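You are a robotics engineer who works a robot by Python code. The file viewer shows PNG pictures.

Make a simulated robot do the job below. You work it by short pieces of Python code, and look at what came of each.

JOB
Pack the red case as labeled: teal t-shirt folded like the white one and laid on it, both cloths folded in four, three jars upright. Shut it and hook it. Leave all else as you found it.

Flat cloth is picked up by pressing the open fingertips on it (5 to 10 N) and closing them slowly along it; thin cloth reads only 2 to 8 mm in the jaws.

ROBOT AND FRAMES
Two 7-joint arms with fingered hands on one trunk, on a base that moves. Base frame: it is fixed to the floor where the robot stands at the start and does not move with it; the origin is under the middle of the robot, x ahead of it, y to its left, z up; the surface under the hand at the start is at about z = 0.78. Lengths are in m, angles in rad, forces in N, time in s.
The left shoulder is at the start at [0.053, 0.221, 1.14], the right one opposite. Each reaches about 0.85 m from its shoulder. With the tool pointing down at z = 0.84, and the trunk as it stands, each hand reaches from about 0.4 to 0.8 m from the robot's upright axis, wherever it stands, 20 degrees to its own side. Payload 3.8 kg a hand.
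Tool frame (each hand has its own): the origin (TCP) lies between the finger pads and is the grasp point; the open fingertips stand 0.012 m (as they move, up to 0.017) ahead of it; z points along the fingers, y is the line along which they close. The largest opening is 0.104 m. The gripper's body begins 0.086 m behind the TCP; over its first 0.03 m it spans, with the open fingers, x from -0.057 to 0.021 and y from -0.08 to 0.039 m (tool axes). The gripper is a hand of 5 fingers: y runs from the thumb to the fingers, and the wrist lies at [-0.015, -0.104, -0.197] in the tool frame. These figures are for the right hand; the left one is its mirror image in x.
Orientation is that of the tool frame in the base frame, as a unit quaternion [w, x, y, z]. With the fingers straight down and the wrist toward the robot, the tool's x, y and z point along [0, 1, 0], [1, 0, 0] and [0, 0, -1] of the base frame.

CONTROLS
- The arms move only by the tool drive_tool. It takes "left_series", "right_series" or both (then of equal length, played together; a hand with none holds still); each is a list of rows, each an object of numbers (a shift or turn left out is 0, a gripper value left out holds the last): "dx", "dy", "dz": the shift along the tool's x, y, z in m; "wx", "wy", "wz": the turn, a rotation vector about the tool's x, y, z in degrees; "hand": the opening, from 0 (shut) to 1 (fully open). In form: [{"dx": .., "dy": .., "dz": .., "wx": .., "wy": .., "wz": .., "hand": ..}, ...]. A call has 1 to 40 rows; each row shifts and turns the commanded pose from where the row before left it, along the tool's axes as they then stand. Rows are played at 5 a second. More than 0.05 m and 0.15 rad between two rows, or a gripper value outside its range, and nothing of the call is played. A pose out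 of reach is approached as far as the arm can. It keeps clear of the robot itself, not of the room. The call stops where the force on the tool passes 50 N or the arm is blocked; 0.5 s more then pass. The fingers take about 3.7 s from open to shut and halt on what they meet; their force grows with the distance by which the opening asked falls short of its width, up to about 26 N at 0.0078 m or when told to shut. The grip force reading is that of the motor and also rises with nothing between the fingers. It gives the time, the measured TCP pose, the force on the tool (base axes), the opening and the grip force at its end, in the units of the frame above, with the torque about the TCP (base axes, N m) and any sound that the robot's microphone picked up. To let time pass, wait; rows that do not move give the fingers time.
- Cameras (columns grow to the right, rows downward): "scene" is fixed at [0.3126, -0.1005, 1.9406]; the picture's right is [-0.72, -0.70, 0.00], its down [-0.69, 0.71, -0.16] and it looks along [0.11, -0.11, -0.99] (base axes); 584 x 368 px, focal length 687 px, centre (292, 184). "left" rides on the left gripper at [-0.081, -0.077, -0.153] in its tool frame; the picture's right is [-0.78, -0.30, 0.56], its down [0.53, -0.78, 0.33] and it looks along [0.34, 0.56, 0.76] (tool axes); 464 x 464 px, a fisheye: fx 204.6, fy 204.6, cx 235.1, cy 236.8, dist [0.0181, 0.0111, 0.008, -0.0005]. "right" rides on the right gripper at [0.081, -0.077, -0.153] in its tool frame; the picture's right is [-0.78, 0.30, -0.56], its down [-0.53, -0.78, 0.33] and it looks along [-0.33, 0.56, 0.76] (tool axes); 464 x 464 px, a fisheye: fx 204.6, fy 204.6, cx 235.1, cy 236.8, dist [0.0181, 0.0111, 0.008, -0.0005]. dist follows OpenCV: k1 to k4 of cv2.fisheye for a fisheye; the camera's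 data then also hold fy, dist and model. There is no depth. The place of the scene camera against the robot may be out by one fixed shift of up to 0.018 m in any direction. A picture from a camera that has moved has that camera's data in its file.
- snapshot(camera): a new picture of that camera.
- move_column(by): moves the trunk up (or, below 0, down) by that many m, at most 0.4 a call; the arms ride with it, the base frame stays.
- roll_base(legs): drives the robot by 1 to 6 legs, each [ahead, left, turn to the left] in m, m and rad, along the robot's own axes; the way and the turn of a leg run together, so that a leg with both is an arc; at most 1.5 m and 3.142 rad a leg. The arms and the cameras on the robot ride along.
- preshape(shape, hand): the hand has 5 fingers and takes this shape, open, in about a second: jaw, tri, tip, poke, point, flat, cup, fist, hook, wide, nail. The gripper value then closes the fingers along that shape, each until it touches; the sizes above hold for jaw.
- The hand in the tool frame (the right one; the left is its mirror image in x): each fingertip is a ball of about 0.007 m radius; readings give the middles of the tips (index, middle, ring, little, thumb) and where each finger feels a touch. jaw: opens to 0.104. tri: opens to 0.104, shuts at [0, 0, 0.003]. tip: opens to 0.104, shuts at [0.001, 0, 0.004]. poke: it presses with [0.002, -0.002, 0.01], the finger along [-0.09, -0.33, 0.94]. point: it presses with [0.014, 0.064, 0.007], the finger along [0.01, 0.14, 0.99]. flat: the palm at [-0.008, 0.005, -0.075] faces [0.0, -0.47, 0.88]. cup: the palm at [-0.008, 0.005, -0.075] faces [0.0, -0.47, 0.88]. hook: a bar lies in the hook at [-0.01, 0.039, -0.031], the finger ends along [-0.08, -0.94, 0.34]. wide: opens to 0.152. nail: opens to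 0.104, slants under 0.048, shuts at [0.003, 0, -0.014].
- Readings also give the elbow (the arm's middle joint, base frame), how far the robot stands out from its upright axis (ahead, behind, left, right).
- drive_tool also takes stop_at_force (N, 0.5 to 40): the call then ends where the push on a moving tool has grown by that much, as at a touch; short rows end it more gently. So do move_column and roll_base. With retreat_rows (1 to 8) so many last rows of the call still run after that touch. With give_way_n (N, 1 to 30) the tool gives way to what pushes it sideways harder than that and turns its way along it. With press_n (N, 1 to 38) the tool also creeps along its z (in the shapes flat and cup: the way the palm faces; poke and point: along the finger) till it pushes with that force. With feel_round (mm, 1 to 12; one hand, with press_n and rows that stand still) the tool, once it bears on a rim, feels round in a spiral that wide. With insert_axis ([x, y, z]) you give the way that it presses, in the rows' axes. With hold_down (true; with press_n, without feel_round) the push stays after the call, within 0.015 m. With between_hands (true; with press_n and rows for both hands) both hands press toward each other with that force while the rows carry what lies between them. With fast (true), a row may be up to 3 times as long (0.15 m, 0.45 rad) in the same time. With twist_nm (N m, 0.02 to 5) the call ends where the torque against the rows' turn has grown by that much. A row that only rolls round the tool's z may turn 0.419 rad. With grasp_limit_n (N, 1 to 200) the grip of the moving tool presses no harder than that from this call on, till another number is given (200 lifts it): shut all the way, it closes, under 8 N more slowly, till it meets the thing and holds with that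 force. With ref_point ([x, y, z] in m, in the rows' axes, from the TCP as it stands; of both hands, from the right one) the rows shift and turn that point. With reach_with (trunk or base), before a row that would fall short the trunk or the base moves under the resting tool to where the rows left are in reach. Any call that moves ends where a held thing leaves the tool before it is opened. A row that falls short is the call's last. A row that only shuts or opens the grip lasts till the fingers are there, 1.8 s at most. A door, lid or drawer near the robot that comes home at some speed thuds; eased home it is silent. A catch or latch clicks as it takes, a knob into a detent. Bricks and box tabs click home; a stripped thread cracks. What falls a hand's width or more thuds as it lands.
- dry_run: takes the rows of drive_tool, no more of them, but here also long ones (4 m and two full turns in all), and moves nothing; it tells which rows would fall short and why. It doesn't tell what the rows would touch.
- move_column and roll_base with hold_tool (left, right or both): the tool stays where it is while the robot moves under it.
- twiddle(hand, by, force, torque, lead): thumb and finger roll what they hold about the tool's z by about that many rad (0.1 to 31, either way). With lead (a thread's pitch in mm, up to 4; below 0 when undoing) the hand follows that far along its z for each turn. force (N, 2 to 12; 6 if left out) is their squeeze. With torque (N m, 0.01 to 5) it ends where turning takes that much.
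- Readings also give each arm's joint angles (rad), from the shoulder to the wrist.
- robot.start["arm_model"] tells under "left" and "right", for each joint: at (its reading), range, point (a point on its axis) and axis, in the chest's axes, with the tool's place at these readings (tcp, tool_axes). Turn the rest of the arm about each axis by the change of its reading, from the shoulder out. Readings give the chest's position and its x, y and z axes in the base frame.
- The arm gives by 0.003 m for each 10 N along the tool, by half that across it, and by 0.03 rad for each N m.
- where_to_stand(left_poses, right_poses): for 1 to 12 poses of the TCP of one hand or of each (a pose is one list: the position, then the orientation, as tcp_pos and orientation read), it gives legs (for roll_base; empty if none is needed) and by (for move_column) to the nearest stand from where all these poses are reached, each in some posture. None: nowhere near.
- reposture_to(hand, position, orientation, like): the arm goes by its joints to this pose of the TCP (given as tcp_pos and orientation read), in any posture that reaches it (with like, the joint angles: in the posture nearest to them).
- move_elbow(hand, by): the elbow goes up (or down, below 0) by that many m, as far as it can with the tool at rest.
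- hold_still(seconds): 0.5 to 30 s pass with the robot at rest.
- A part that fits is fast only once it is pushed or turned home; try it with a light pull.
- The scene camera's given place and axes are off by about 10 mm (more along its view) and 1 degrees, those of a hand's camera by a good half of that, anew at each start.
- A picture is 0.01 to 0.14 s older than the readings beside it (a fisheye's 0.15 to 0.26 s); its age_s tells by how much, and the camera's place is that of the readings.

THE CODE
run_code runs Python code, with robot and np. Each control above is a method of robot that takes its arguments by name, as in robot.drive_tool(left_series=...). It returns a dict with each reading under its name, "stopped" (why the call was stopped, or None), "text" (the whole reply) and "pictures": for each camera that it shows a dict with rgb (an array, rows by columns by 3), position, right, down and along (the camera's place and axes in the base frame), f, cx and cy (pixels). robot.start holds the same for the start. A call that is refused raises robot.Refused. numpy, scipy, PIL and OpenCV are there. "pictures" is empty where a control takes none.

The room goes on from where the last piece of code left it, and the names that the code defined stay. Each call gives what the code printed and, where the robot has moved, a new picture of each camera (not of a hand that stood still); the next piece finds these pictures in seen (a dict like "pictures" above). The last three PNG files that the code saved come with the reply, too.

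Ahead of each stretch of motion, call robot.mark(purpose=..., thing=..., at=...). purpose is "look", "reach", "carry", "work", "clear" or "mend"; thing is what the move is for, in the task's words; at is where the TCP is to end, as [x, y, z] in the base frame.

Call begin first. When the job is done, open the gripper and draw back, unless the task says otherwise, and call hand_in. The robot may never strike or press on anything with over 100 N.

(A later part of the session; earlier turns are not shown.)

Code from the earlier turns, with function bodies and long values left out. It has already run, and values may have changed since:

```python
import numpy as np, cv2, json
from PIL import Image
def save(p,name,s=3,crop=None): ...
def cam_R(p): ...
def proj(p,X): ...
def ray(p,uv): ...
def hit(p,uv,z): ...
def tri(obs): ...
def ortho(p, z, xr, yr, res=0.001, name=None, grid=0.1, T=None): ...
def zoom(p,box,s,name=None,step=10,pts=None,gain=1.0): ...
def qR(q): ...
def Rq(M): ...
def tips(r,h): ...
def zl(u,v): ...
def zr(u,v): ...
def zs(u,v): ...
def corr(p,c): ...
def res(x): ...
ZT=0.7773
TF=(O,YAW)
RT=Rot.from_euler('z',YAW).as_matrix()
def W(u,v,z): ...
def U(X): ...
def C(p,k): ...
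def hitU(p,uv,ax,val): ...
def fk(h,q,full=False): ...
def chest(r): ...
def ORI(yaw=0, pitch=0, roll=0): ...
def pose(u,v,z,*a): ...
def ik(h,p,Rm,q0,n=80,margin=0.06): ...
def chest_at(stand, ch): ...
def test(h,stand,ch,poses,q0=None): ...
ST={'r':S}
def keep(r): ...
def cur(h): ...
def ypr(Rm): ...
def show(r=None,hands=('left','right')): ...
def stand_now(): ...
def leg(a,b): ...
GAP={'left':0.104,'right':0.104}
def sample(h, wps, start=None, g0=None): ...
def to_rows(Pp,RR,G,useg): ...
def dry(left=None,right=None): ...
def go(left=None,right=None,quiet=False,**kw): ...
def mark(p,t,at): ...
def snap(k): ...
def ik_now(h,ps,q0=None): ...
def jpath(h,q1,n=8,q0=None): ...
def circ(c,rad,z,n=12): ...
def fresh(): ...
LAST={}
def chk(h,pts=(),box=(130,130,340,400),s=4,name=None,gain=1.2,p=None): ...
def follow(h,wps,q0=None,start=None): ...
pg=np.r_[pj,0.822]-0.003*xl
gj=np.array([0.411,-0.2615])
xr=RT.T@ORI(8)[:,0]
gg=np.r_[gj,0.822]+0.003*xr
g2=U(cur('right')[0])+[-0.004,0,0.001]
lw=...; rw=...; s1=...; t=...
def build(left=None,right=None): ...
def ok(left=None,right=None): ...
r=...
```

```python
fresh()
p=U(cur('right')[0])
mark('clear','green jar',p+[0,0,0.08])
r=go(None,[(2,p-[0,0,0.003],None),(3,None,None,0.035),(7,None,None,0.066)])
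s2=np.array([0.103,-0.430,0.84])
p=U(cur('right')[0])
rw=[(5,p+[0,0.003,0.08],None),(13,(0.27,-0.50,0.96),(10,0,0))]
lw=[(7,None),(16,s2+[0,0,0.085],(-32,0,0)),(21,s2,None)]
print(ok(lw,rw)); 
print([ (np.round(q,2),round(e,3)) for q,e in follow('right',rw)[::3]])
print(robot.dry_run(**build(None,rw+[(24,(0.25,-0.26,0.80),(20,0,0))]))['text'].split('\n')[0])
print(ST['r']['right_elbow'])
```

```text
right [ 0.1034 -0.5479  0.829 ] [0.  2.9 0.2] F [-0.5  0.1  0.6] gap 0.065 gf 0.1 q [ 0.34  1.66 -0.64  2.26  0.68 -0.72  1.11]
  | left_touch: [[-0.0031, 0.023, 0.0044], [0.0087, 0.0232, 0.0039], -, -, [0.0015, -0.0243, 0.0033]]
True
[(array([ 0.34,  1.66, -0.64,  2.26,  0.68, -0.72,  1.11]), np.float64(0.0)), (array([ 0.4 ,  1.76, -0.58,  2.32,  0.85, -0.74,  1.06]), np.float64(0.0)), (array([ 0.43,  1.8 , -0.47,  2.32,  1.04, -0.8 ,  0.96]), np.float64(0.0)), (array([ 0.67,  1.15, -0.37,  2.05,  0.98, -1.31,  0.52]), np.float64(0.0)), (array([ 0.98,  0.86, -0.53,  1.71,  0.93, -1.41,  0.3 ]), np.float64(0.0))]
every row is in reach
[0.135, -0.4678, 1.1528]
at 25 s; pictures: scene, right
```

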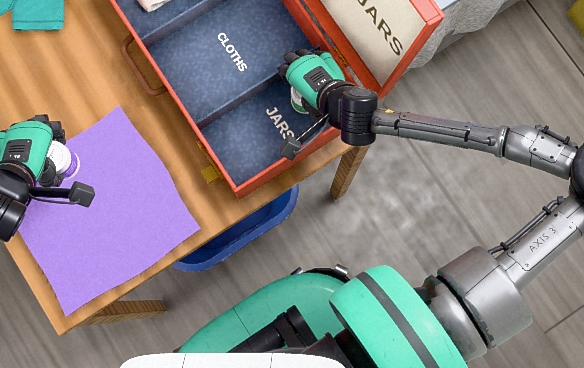

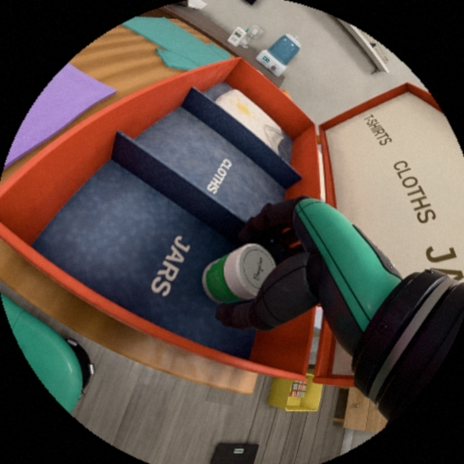

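```python
fresh()
r=keep(robot.move_elbow(hand='right',by=-0.09)); show(r,['right'])
if ok(lw,rw):
    mark('carry','purple jar',s2-[0,0,0.011])
    r=go(lw,rw)
    r=go([(5,s2-[0,0,0.016],None)],None,stop_at_force=3)
```

```text
right [ 0.1025 -0.5478  0.8284] [ 0.1  3.  -0.1] F [-0.3  0.   0.5] gap 0.0652 gf 0.1 q [ 1.97  1.64 -2.22  2.27  0.69 -0.79  1.  ]
  | left_touch: [[-0.0036, 0.0235, 0.0038], [0.009, 0.0225, 0.0044], -, -, [0.0009, -0.0239, 0.0033]]
left [ 0.1037 -0.4304  0.8394] [-31.8   0.3   0.1] F [-0.1 -0.1 -1.4] gap 0.0403 gf 12.1 q [ 1.32 -0.02 -1.51  1.56  0.61 -1.29  1.06]
right [ 0.2701 -0.5008  0.9603] [9.5 0.1 0.4] F [-0.2 -0.   0.2] gap 0.0652 gf 0.1 q [ 2.02  1.08 -1.9   1.68  1.4  -0.91  0.52]
  | left_touch: [[-0.0042, 0.0233, 0.0044], [0.0094, 0.0238, 0.0035], -, -, [0.0013, -0.024, 0.0029]]
STOPPED: stopped in row 5 (left hand): the force on the tool changed by as much as was asked; the commanded pose now lies on the row's line, as far along as the tool got
left [ 0.1032 -0.4303  0.8293] [-31.8   0.2   0.2] F [ 0.3 -0.6 -1. ] gap 0.0403 gf 11.6 q [ 1.32 -0.02 -1.53  1.55  0.61 -1.27  1.08]
  | left_touch: [[-0.0038, 0.0233, 0.0039], [0.0087, 0.0232, 0.004], -, -, [0.0006, -0.0247, 0.0032]]
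at 34 s; pictures: scene, right, left
```

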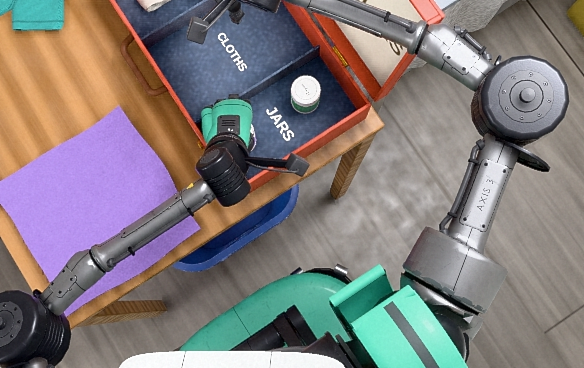

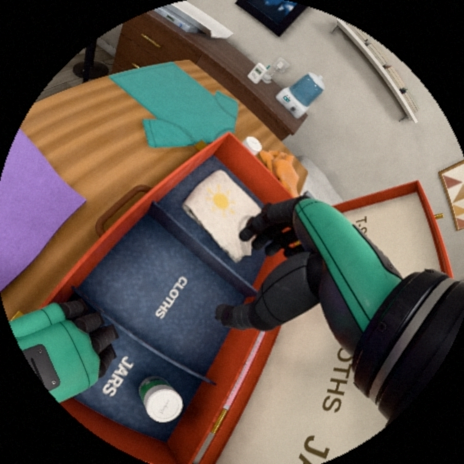

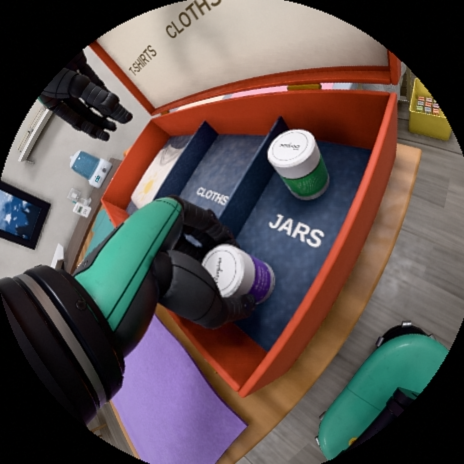

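```python
fresh()
p=U(cur('left')[0])
mark('clear','purple jar',p+[0,0,0.08])
r=go([(1,p-[0,0,0.001],None,0.04),(6,None,None,0.064)],None)
lw=[(5,p+[0,0.002,0.08],None,0.064),(14,(0.235,-0.08,0.89),(-14,0,0),0.045),(19,(0.249,-0.038,0.812),(-12,0,0),0.04)]
rw=[(6,None,None,0.065),(15,(0.255,-0.275,0.90),(12,0,0),0.045),(20,(0.249,-0.256,0.812),(12,0,0),0.04)]
if ok(lw,rw):
    mark('reach','purple cloth',(0.249,-0.256,0.79))
    r=go(lw,rw)
```

```text
left [ 0.1027 -0.4301  0.8279] [-31.8   0.3   0.1] F [ 0.1  0.  -0.3] gap 0.063 gf 0.1 q [ 1.32 -0.01 -1.53  1.56  0.6  -1.27  1.08]
stretched 1.22 rows 24
stretched 1.22 rows 24
left [ 0.2504 -0.038   0.8112] [-12.4  -0.3   0. ] F [ 0.1  0.  -0.5] gap 0.0406 gf 0.1 q [ 1.22  0.9  -1.3   1.71  0.84 -0.96  0.71]
right [ 0.2488 -0.2564  0.8126] [12.   0.  -0.2] F [0.1 0.1 0.4] gap 0.0398 gf 0.1 q [ 1.74  0.48 -1.97  1.61  0.91 -0.87  1.27]
at 41 s; pictures: scene, right, left
```

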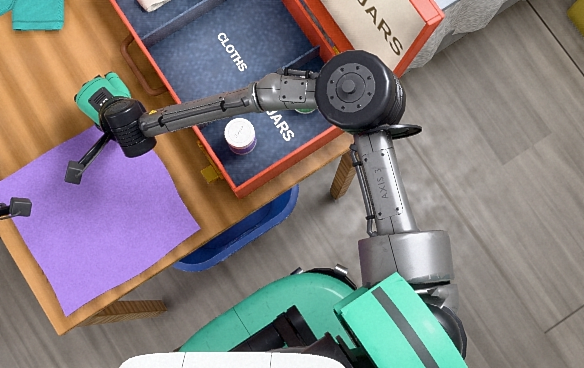

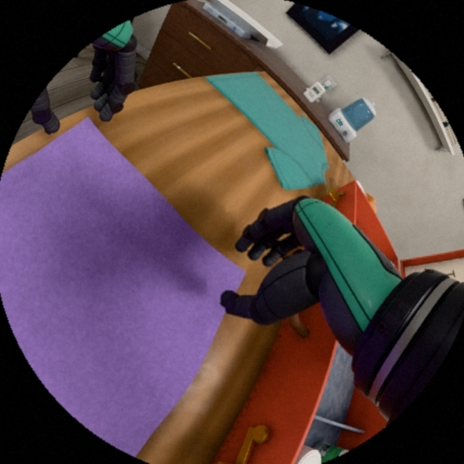

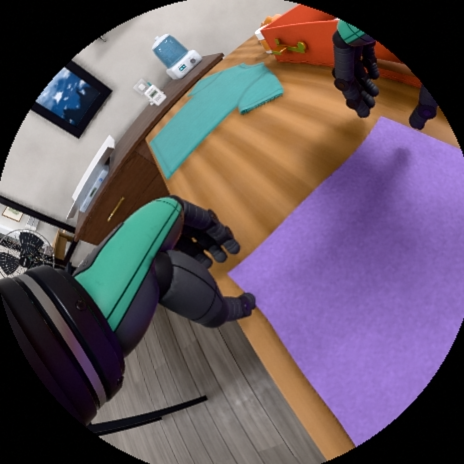

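```python
fresh()
def ortho_tips(h,c,half=0.1,z=ZT+0.001,res=0.0004,p=None,hs=None,gain=1.25):
    p=p or C(LAST[h],h); xr=(c[0]-half,c[0]+half); yr=(c[1]-half,c[1]+half)
    im=ortho(p,z,xr,yr,res,T=TF,grid=0.02 if half<0.13 else 0.05)
    im=(255*(im/255.)**(1/gain)).astype(np.uint8)
    for hh in (hs or ([h] if h!='scene' else [])):
        for t in tips(ST['r'],hh):
            t=U(t); cv2.circle(im,(int((yr[1]-t[1])/res),int((xr[1]-t[0])/res)),int(0.007/res),(255,255,0),1)
    return im
Image.fromarray(np.hstack([ortho_tips('left',(0.25,-0.06)),ortho_tips('right',(0.25,-0.24))])).save('a.png')
Image.fromarray(np.hstack([zoom(C(LAST[h],h),(170,190,300,340),5,None,20,proj(C(LAST[h],h),tips(ST['r'],h)),1.5) for h in('left','right')])).save('b.png')
```

```text
at 41 s; pictures: a.png, b.png
```

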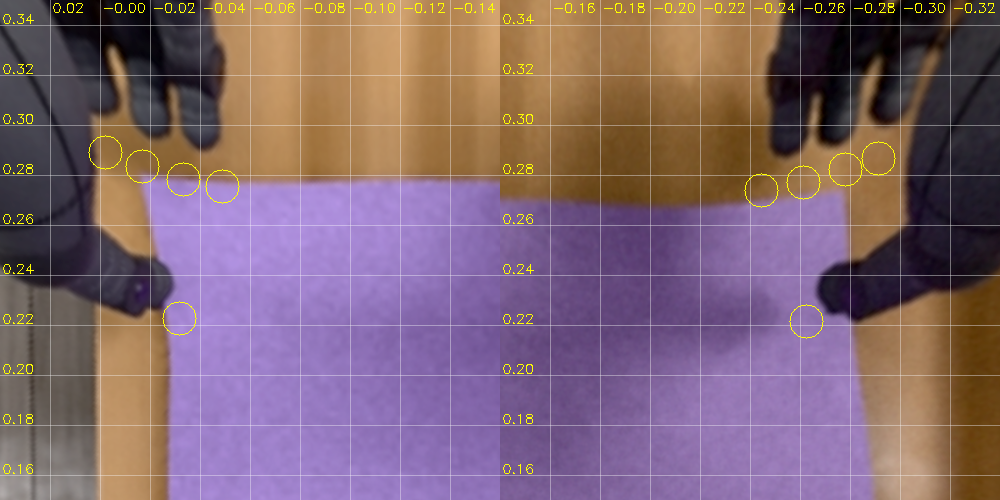

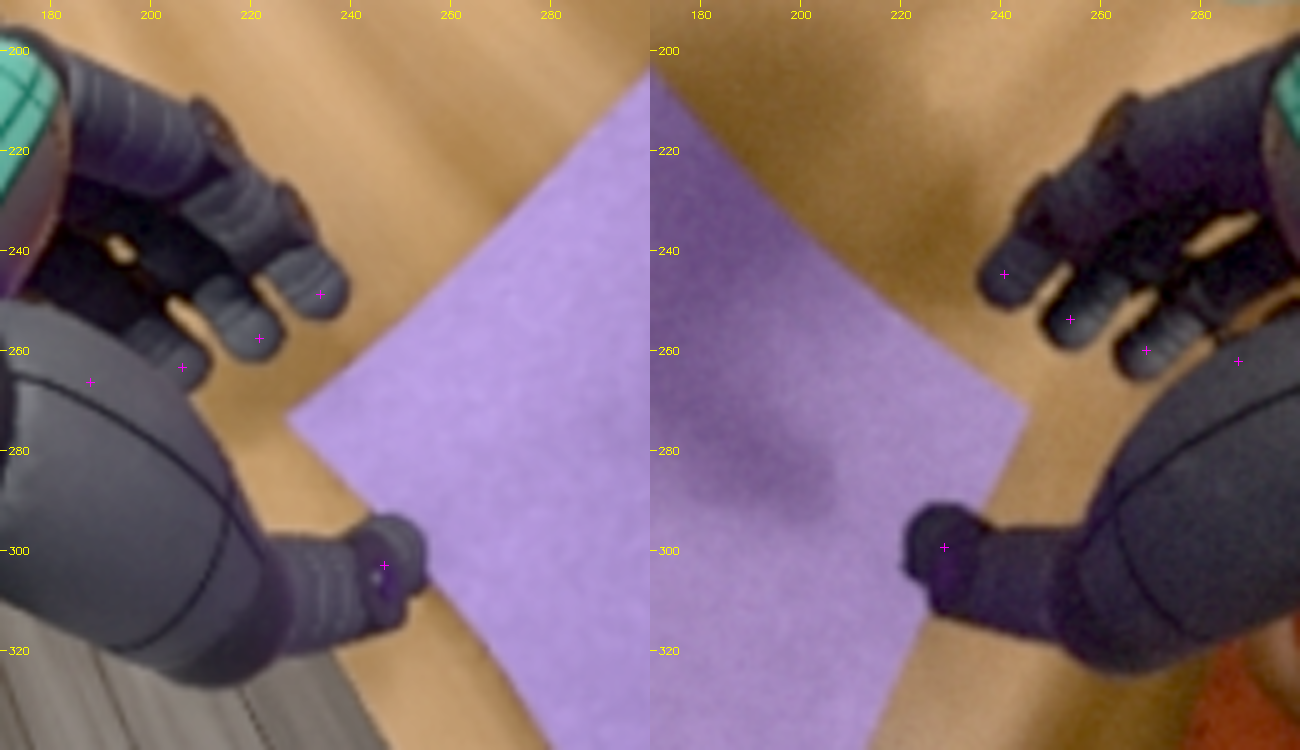

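```python
mark('reach','purple cloth',(0.237,-0.255,0.789))
r=go([(3,(0.243,-0.046,0.797),None)],[(3,(0.237,-0.255,0.797),None)])
r=go([(6,None,None)],[(6,None,None)],press_n=7)
print(r['text'])
```

```text
left [ 0.243  -0.0461  0.7973] [-12.4  -0.3   0. ] F [ 0.  -0.1 -0.4] gap 0.0406 gf 0.1 q [ 1.19  0.88 -1.31  1.72  0.8  -0.95  0.75]
right [ 0.2371 -0.2544  0.7969] [11.9 -0.   0. ] F [0. 0. 1.] gap 0.0398 gf 0.0 q [ 1.71  0.48 -1.97  1.63  0.85 -0.88  1.32]
left [ 0.2435 -0.0462  0.7901] [-12.4  -0.    0. ] F [-0.8  0.4  7.2] gap 0.0406 gf 0.0 q [ 1.17  0.88 -1.31  1.7   0.78 -0.93  0.75]
right [ 0.237  -0.2541  0.7882] [11.9  0.2  0. ] F [ 0.3 -0.3  6.8] gap 0.0403 gf 0.1 q [ 1.69  0.48 -1.98  1.61  0.83 -0.87  1.33]
clock: 43.6
left_tcp_pos: [0.7735, 0.0976, 0.7901]
left_orientation: [0.0, 0.842, 0.539, 0.0]
left_ft_force: [-0.7, 0.6, 7.2]
left_mean force: [-0.22, -0.06, 3.13]
left_moment: [0.0, -0.03, 0.02]
left_finger_gap: 0.0406
left_finger_force: 0.0
left_shape: jaw
left_fingertips: [[-0.0055, 0.0268, 0.0044], [0.0104, 0.026, 0.0038], [0.0277, 0.0278, -0.0002], [0.0434, 0.0297, -0.0117], [0.0003, -0.0284, 0.0029]]
left_joint angles: [1.173, 0.876, -1.312, 1.705, 0.782, -0.934, 0.752]
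left_elbow: [0.4931, 0.417, 1.0371]
right_tcp_pos: [0.7228, -0.1042, 0.7882]
right_orientation: [0.001, 0.71, 0.705, 0.001]
right_ft_force: [0.2, -0.3, 6.8]
right_mean force: [-0.01, 0.11, 2.41]
right_moment: [-0.05, 0.05, -0.03]
right_finger_gap: 0.0403
right_finger_force: 0.1
right_shape: jaw
right_fingertips: [[0.0065, 0.0269, 0.0042], [-0.0108, 0.0266, 0.0039], [-0.0283, 0.0283, -0.0003], [-0.042, 0.0298, -0.0137], [-0.0004, -0.0283, 0.0027]]
right_joint angles: [1.688, 0.476, -1.976, 1.613, 0.826, -0.869, 1.33]
right_elbow: [0.419, -0.3431, 1.119]
left joints allow a turn about the tool's z of: [1.92, -2.443]
right joints allow a turn about the tool's z of: [1.92, -0.524]
trunk travel left (down, up): [-0.217, 0.239]
robot x, y, heading: [0.1741, 0.0507, -0.213]
stands out: [0.64, 0.37, 0.5, 0.41]
chest position: [0.1837, 0.0465, 1.1451]
chest axes: [[0.9664, -0.2102, -0.1478], [0.2126, 0.9771, 0.0002], [0.1444, -0.0316, 0.989]]
at 44 s; pictures: scene, right, left
```

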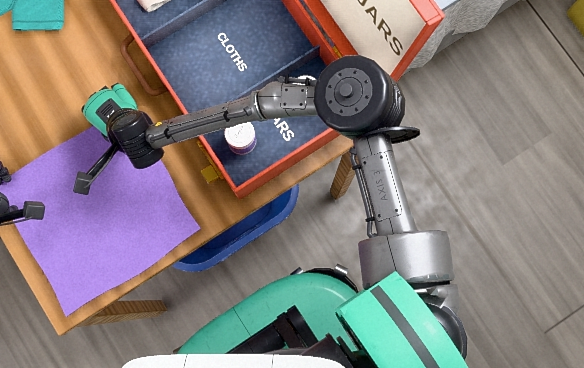

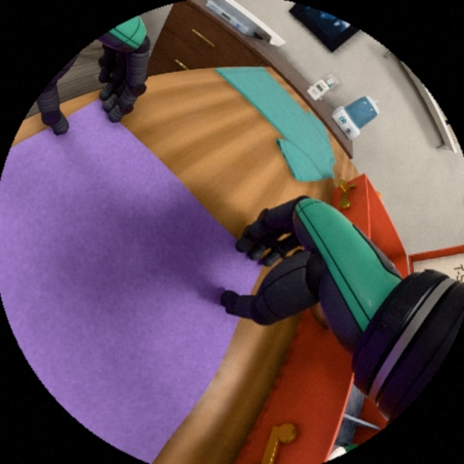

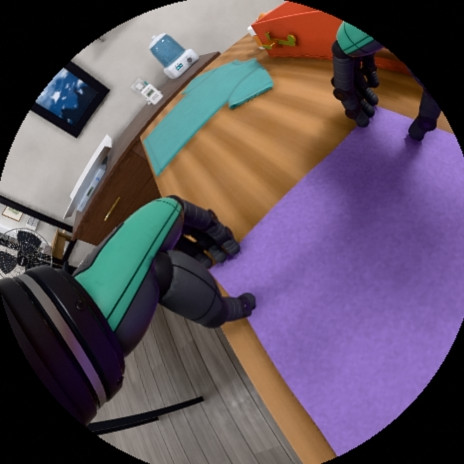

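```python
fresh()
def close_rows(g0,step=0.004,hold=3):
    gs=list(np.arange(g0-step,0.0119,-step))+[0.006,0.0]+[0.0]*hold
    return [{'hand':float(g/0.104)} for g in gs]
def pinch(hands,f=7,lim=200,step=0.004):
    b={h+'_series':close_rows(GAP[h],step) for h in hands}
    n=max(len(v) for v in b.values())
    for v in b.values(): v+=[{'hand':0.0}]*(n-len(v))
    r=keep(robot.drive_tool(**b,press_n=f,grasp_limit_n=lim))
    for h in hands: GAP[h]=0.0
    show(r,hands); return r
mark('work','purple cloth',(0.237,-0.255,0.789))
r=pinch(['left','right'])
def both(name='a.png',box=(170,190,300,340),s=5,hs=('left','right')):
    Image.fromarray(np.hstack([zoom(snap(h),box,s,None,20,None,1.4) for h in hs])).save(name)
both()
```

```text
STOPPED: stopped in row 12 (left hand): the held thing left the tool; the commanded pose is now the measured one
left [ 0.2441 -0.0477  0.7908] [-12.4   0.2  -0.1] F [-0.8 -0.4  5.1] gap 0.0 gf 0.1 q [ 1.17  0.88 -1.31  1.71  0.78 -0.93  0.76]
right [ 0.2374 -0.2542  0.7882] [12.1  0.5  0. ] F [-0.8  1.3  2.8] gap 0.0078 gf 25.6 q [ 1.68  0.48 -1.97  1.62  0.81 -0.87  1.33]
  | stopped in row 12 (left hand): the held thing left the tool; the commanded pose is now the measured one
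at 50 s; pictures: scene, right, left, a.png
```

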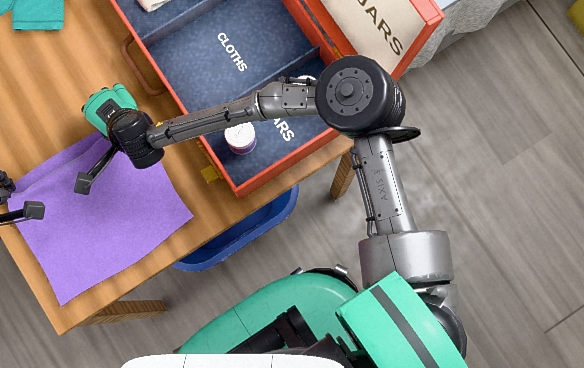

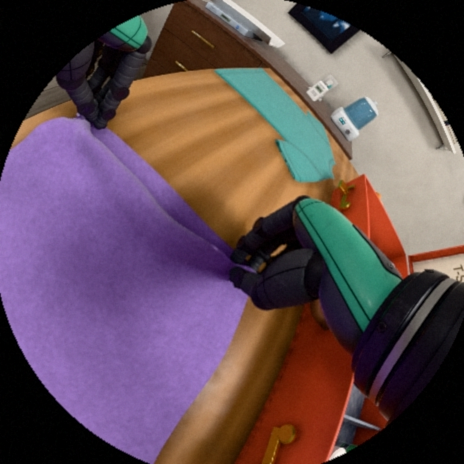

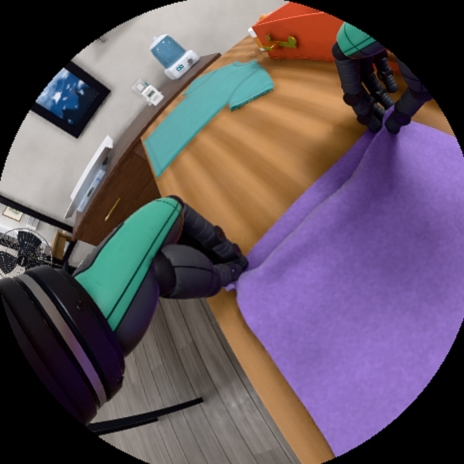

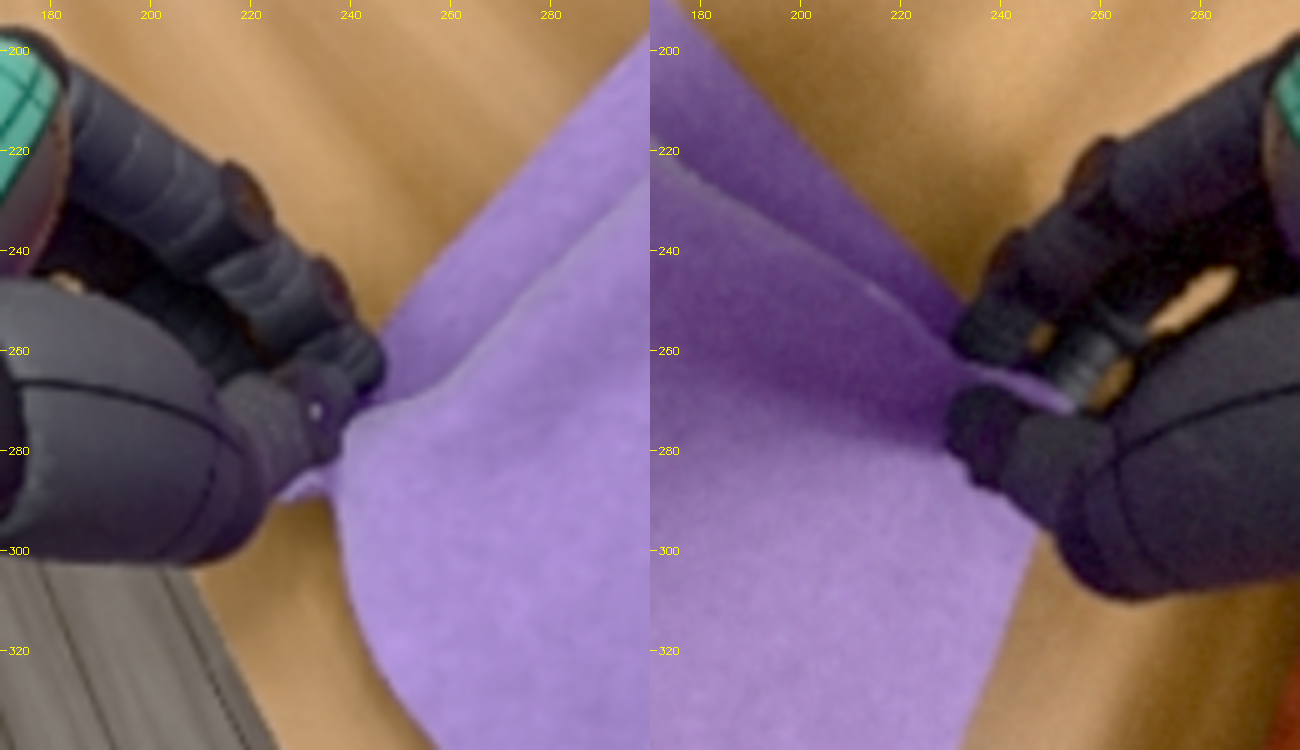

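```python
fresh()
print(r['text'])
zoom(C(LAST['right'],'right'),(10,60,170,200),7,'a.png',20,None,1.3)
Image.fromarray(np.hstack([ortho_tips('left',(0.2,-0.1),0.14,res=0.0005),ortho_tips('right',(0.2,-0.17),0.14,res=0.0005,hs=['left','right'])])).save('b.png')
ortho(C(LAST['scene'],'scene'),ZT,(-0.05,0.35),(-0.35,0.05),0.0005,'c.png',0.05,TF)
```

```text
clock: 49.2
left_tcp_pos: [0.7737, 0.096, 0.7908]
left_orientation: [0.002, 0.842, 0.539, 0.0]
left_ft_force: [-0.9, -0.2, 5.1]
left_mean force: [0.48, -0.84, 6.69]
left_moment: [-0.05, -0.03, -0.01]
left_finger_gap: 0.0
left_finger_force: 0.1
left_shape: jaw
left_fingertips: [[-0.0067, 0.0084, 0.0043], [0.0108, 0.0024, 0.0025], [0.0287, 0.0005, 0.0007], [0.043, 0.0033, -0.0119], [-0.0001, 0.0046, 0.0003]]
left_joint angles: [1.171, 0.876, -1.307, 1.709, 0.778, -0.934, 0.756]
left_elbow: [0.492, 0.4171, 1.0369]
right_tcp_pos: [0.7232, -0.1043, 0.7882]
right_orientation: [0.003, 0.708, 0.706, 0.003]
right_ft_force: [-0.5, 1.4, 2.8]
right_mean force: [0.18, 1.1, 6.8]
right_moment: [-0.04, -0.03, -0.01]
right_finger_gap: 0.0078
right_finger_force: 25.6
right_shape: jaw
right_fingertips: [[0.0057, 0.0114, 0.0035], [-0.0107, 0.0111, 0.0021], [-0.0281, 0.0082, -0.0007], [-0.0439, 0.0095, -0.0117], [0.0016, -0.0037, 0.0011]]
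right_joint angles: [1.684, 0.48, -1.97, 1.62, 0.813, -0.869, 1.333]
right_elbow: [0.418, -0.344, 1.1179]
left joints allow a turn about the tool's z of: [1.92, -2.443]
right joints allow a turn about the tool's z of: [1.92, -0.524]
trunk travel left (down, up): [-0.218, 0.238]
robot x, y, heading: [0.1741, 0.0507, -0.213]
stands out: [0.63, 0.37, 0.5, 0.41]
chest position: [0.1844, 0.0466, 1.1449]
chest axes: [[0.9663, -0.2101, -0.1486], [0.2125, 0.9772, 0.0002], [0.1451, -0.0317, 0.9889]]
stopped in row 12 (left hand): the held thing left the tool; the commanded pose is now the measured one
at 50 s; pictures: a.png, b.png, c.png
```

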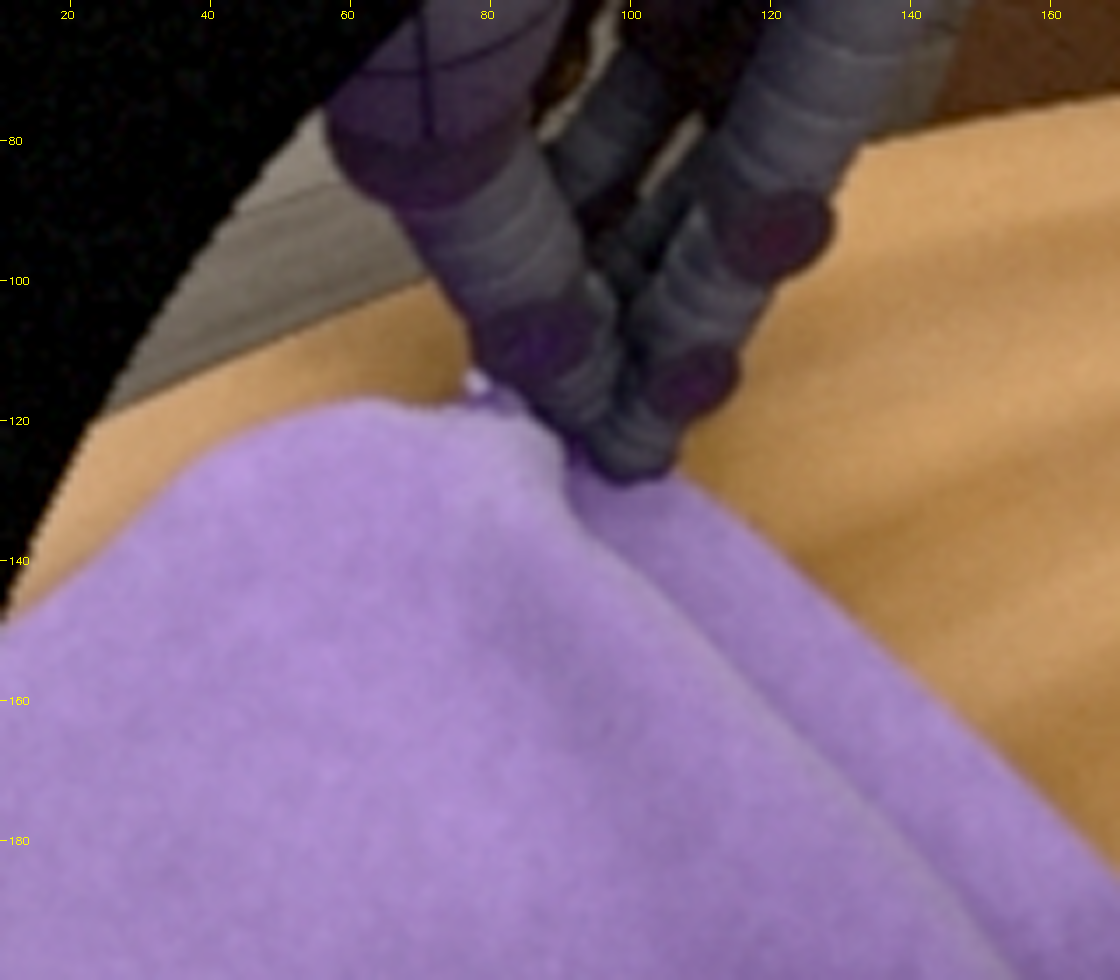

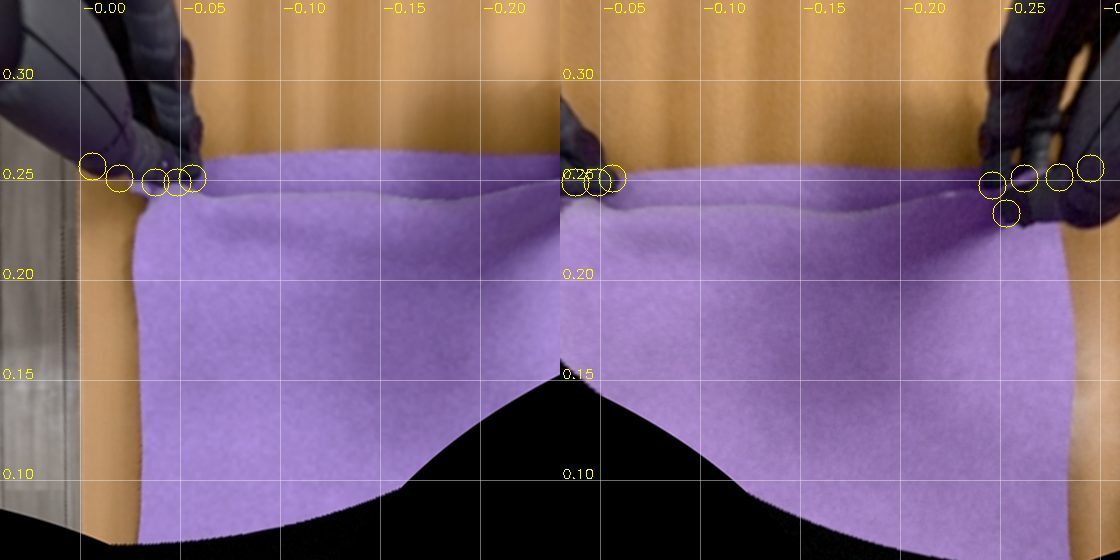

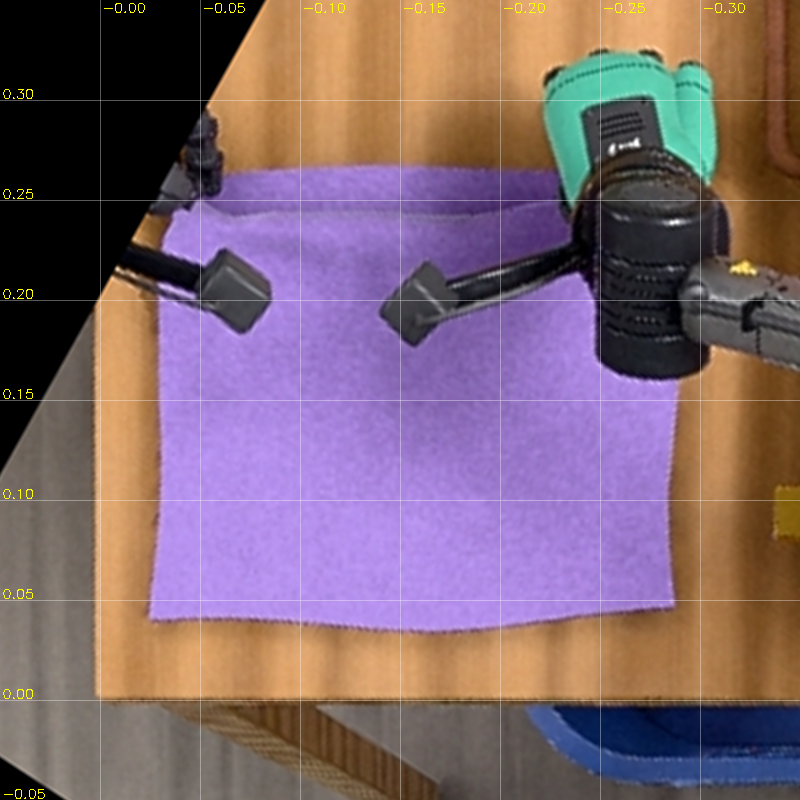

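```python
mark('mend','purple cloth',(0.24,-0.055,0.79))
r=go([(3,(0.244,-0.048,0.80),None,0.014),(8,(0.240,-0.055,0.812),None,0.04),(9,None,None,0.042)],None)
both()
```

```text
left [ 0.24   -0.0538  0.8089] [-12.4   0.1  -0.1] F [-0.1 -0.1 -0.7] gap 0.0417 gf 0.0 q [ 1.19  0.88 -1.29  1.75  0.79 -0.99  0.76]
at 52 s; pictures: scene, right, left, a.png
```

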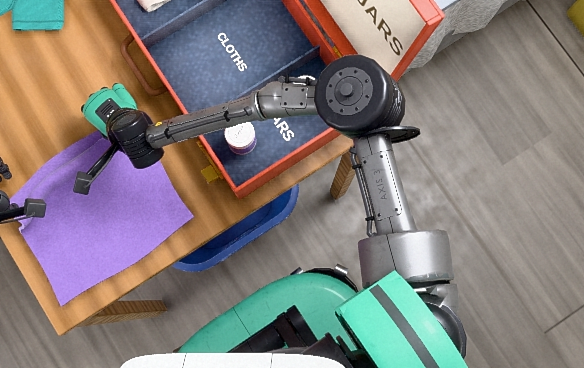

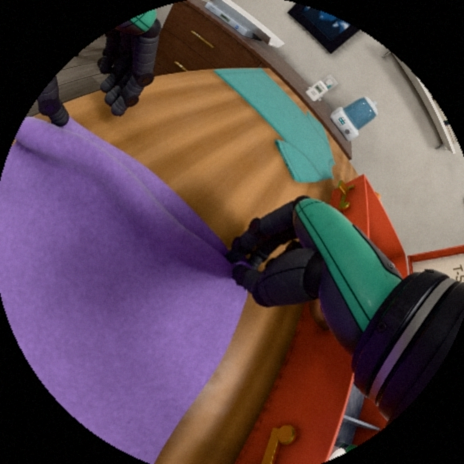

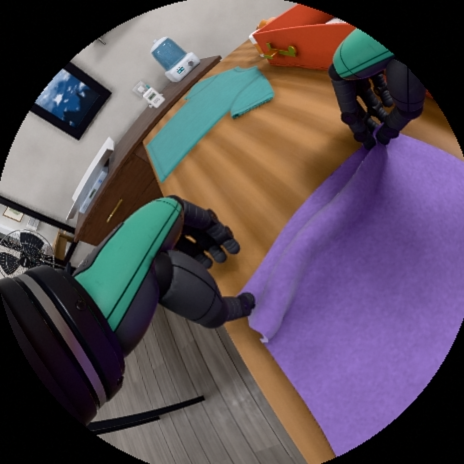

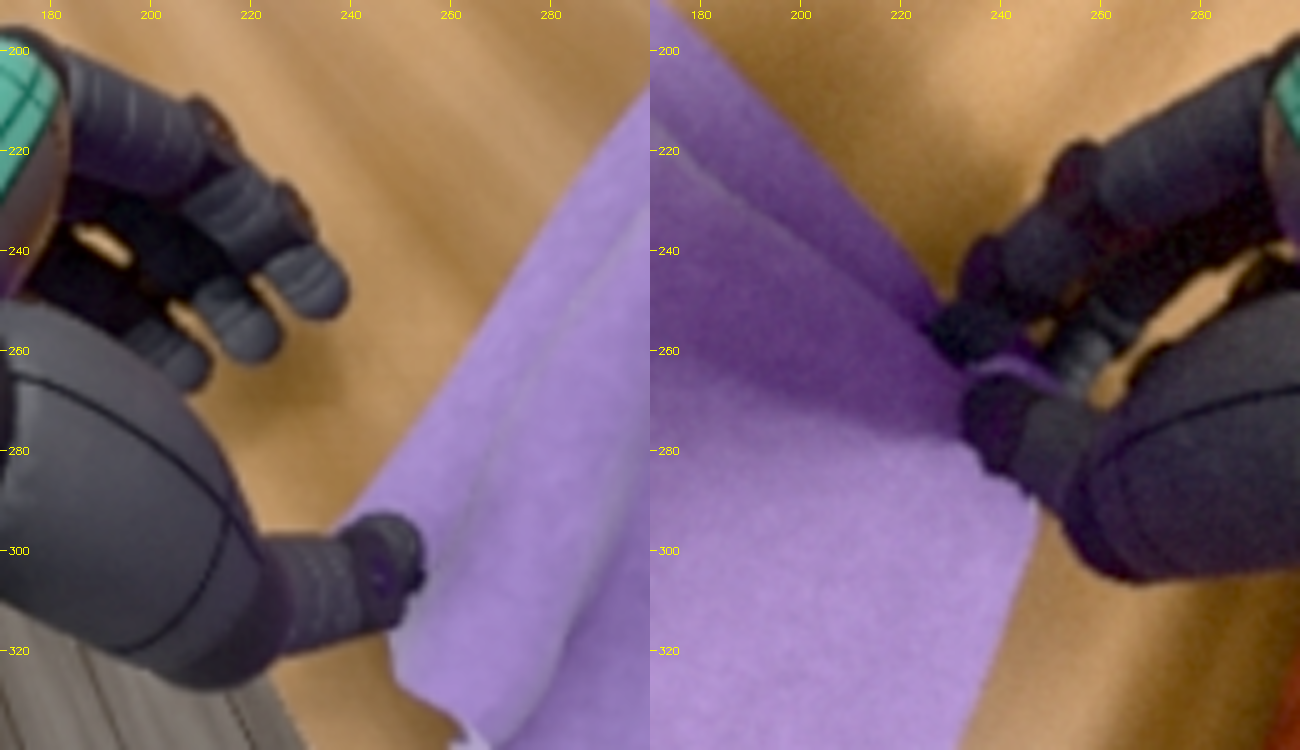

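```python
fresh()
print(r['right_fingertips'],r['right_finger_gap'],r['right_finger_force'],r['right_ft_force'])
Image.fromarray(np.hstack([zoom(C(LAST['right'],'right'),(0,70,130,200),5,None,20,None,1.3),zoom(C(LAST['left'],'left'),(210,250,340,380),5,None,20,None,1.2)])).save('a.png')
Image.fromarray(np.hstack([ortho_tips('left',(0.2,-0.1),0.14,res=0.0005),ortho_tips('scene',(0.2,-0.1),0.14,res=0.0005,hs=['left','right'])])).save('b.png')
```

```text
[[0.0108, 0.009, 0.004], [-0.0119, 0.011, 0.0037], [-0.0277, 0.0042, -0.0004], [-0.042, 0.0072, -0.0116], [-0.0004, -0.0006, -0.0003]] 0.0031 25.9 [-0.6, -0.1, 5.2]
at 52 s; pictures: a.png, b.png
```

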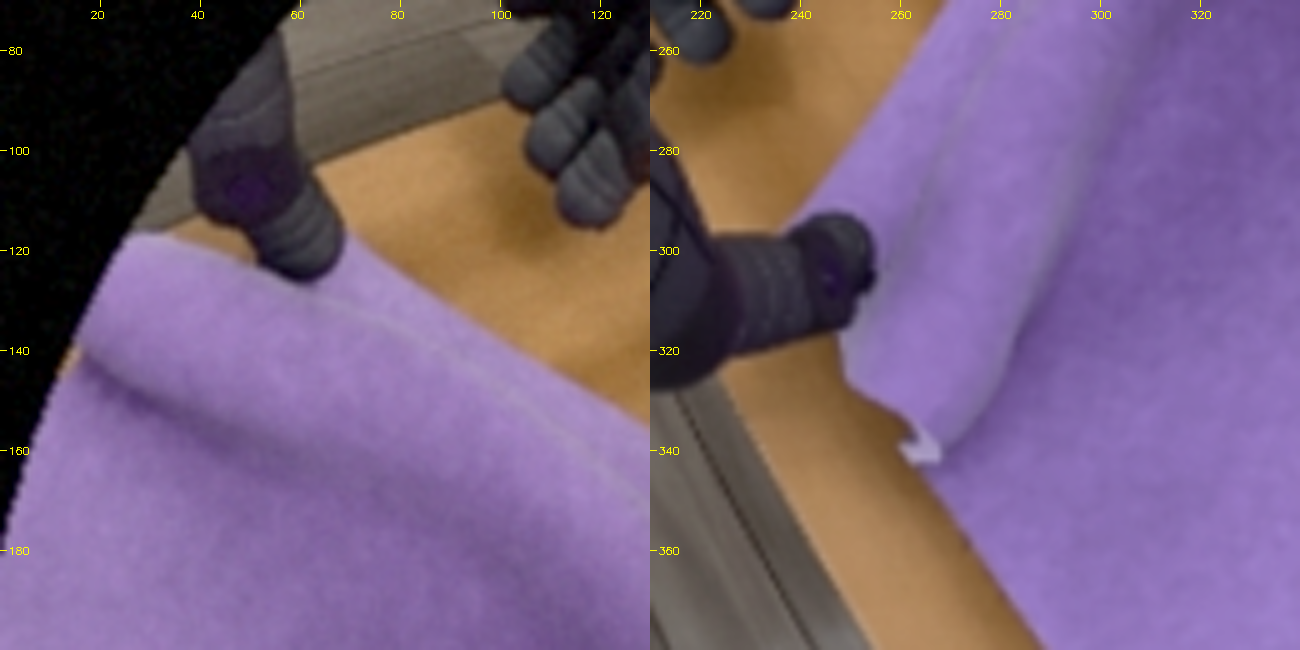

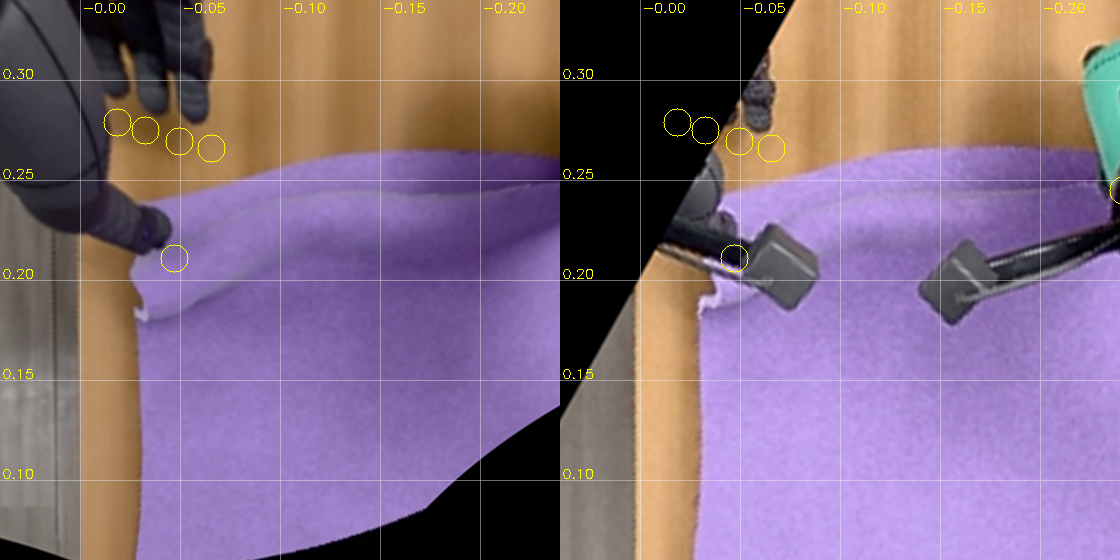

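```python
def at_tip(pt,o,f): return np.array(pt)-RT.T@ORI(*o)@np.array(f)
f=(0.003,0.027,0.004)
r=go([(5,at_tip((0.234,-0.052,0.803),(-12,-15,0),f),(-12,-15,0),0.04),(8,at_tip((0.234,-0.052,0.789),(-12,-15,0),f),None)],[(8,None,None,0.0)],grasp_limit_n=8)
print(r['right_fingertips'])
p=U(cur('left')[0])
r=go([(2,None),(9,p+[0.042,0,0],None)],None,press_n=3)
both()
```

```text
left [ 0.2092 -0.0498  0.7994] [-11.8 -15.1   0.1] F [-0.6  0.2 -0.3] gap 0.0409 gf 0.0 q [ 1.24  0.81 -1.29  1.66  1.01 -1.21  0.65]
right [ 0.2383 -0.2538  0.7885] [12.   0.5  0. ] F [-0.4  0.3  4.9] gap 0.0031 gf 7.9 q [ 1.68  0.48 -1.97  1.62  0.81 -0.87  1.33]
[[0.0067, 0.0095, 0.0045], [-0.0121, 0.0117, 0.0038], [-0.0277, 0.0042, -0.0004], [-0.042, 0.0072, -0.0116], [-0.0014, -0.0025, 0.0012]]
left [ 0.2482 -0.05    0.796 ] [-11.9 -14.8   0.2] F [-2.3  0.2  6.5] gap 0.0409 gf 0.2 q [ 1.26  0.71 -1.28  1.47  1.03 -1.18  0.55]
at 57 s; pictures: scene, left, a.png
```

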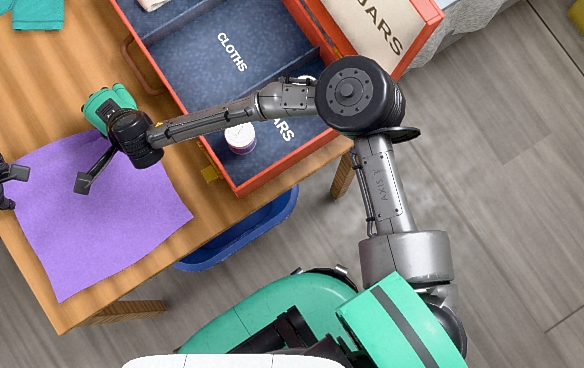

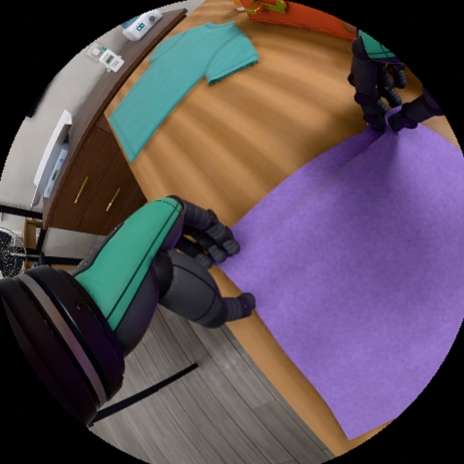

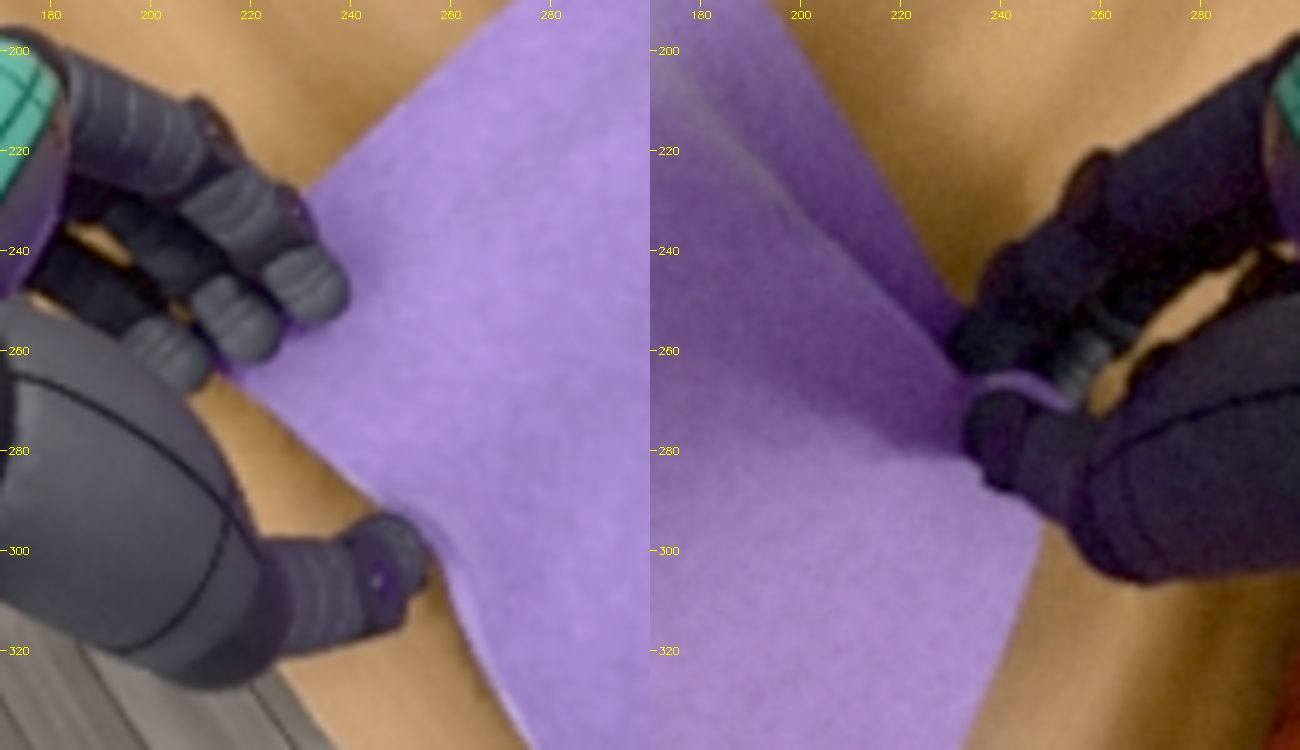

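```python
fresh()
p,Rm=cur('left'); ft=U(p+Rm@np.array(f)); print(ft)
r=go([(4,at_tip(ft+[0,-0.002,0.001],(-5,0,0),f),(-5,0,0))],None)
r=go([(4,None,None)],None,press_n=6)
im1=ortho_tips('left',(0.22,-0.08),0.1,p=snap('left'))
mark('work','purple cloth',U(cur('left')[0]))
r=pinch(['left'],f=6,lim=8)
print(r['left_fingertips'])
Image.fromarray(im1).save('b.png'); both()
```

```text
[ 0.2734 -0.0522  0.7852]
left [ 0.2466 -0.0539  0.7902] [-5.1  0.2 -0.1] F [-1.2  0.5  6.7] gap 0.042 gf 2.1 q [ 1.14  0.83 -1.28  1.71  0.68 -1.03  0.92]
left [ 0.2479 -0.0543  0.7898] [-4.9  0.1 -0.2] F [ 1.2 -0.   5.5] gap 0.0333 gf 0.7 q [ 1.15  0.82 -1.28  1.7   0.68 -1.03  0.91]
left [ 0.2475 -0.0542  0.789 ] [-4.9  0.  -0.3] F [ 1.4 -0.2  5.2] gap 0.0168 gf 7.7 q [ 1.14  0.82 -1.28  1.7   0.68 -1.03  0.91]
[[-0.0059, 0.013, 0.0029], [0.0111, 0.0147, 0.002], [0.028, 0.0115, 0.0], [0.0432, 0.0123, -0.0124], [-0.0011, -0.007, 0.001]]
at 62 s; pictures: scene, left, b.png, a.png
```

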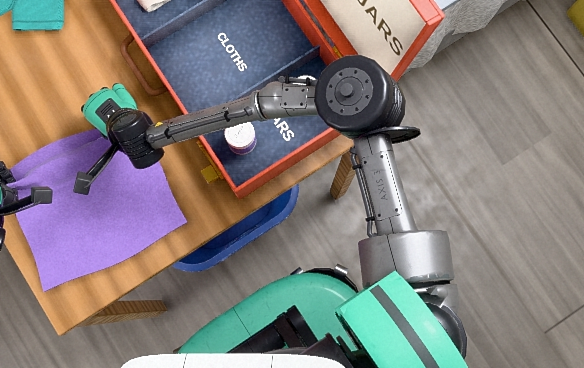

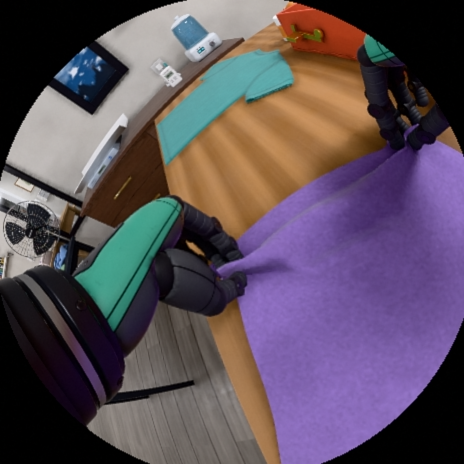

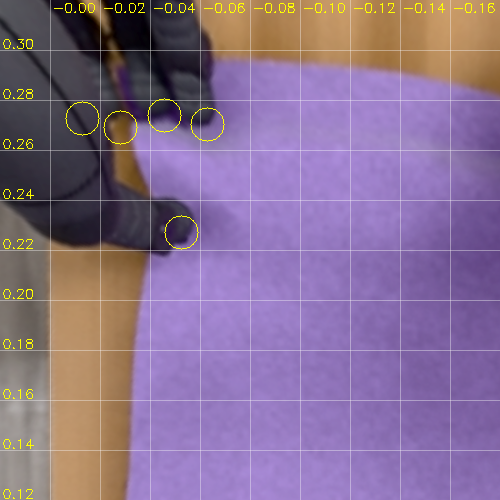

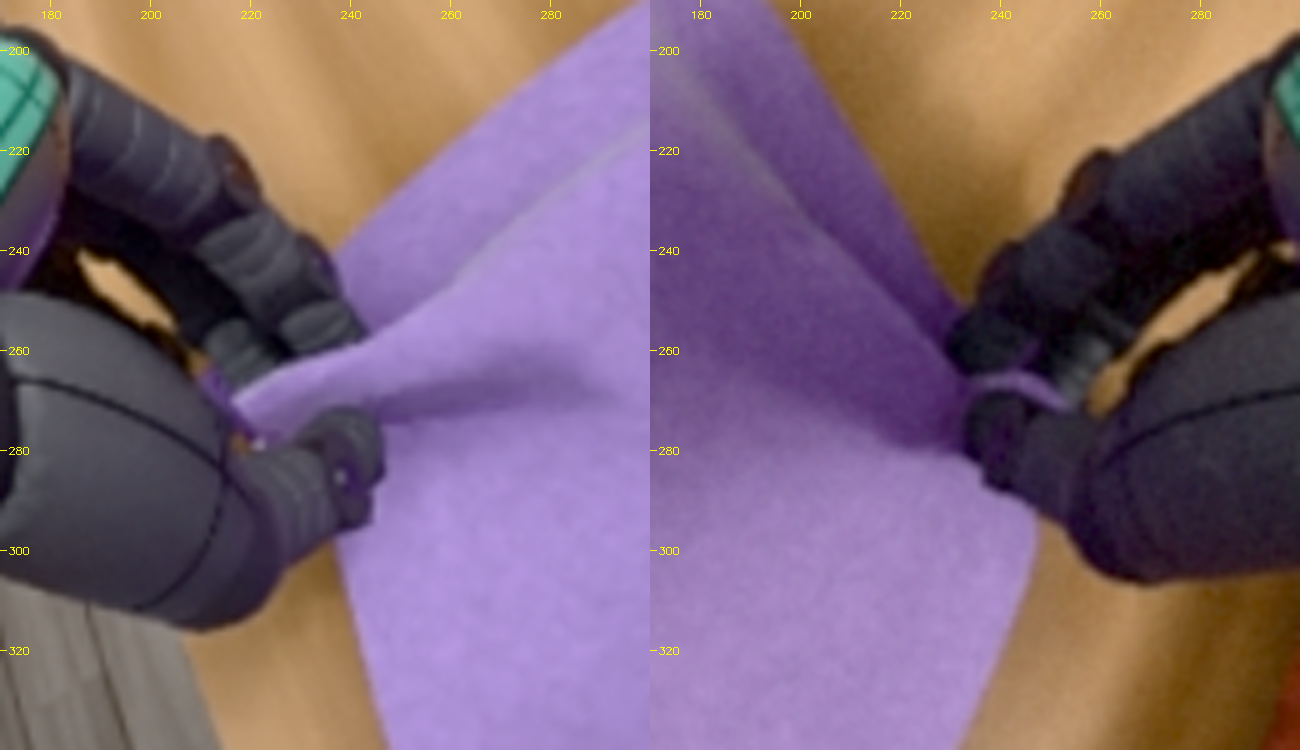

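```python
fresh()
Image.fromarray(np.hstack([ortho_tips('scene',(0.16,-0.15),0.18,res=0.0005,hs=['left','right'],gain=1),ortho_tips('left',(0.16,-0.15),0.18,res=0.0005,hs=['left','right'],gain=1)])).save('a.png')
```

```text
at 62 s; pictures: a.png
```

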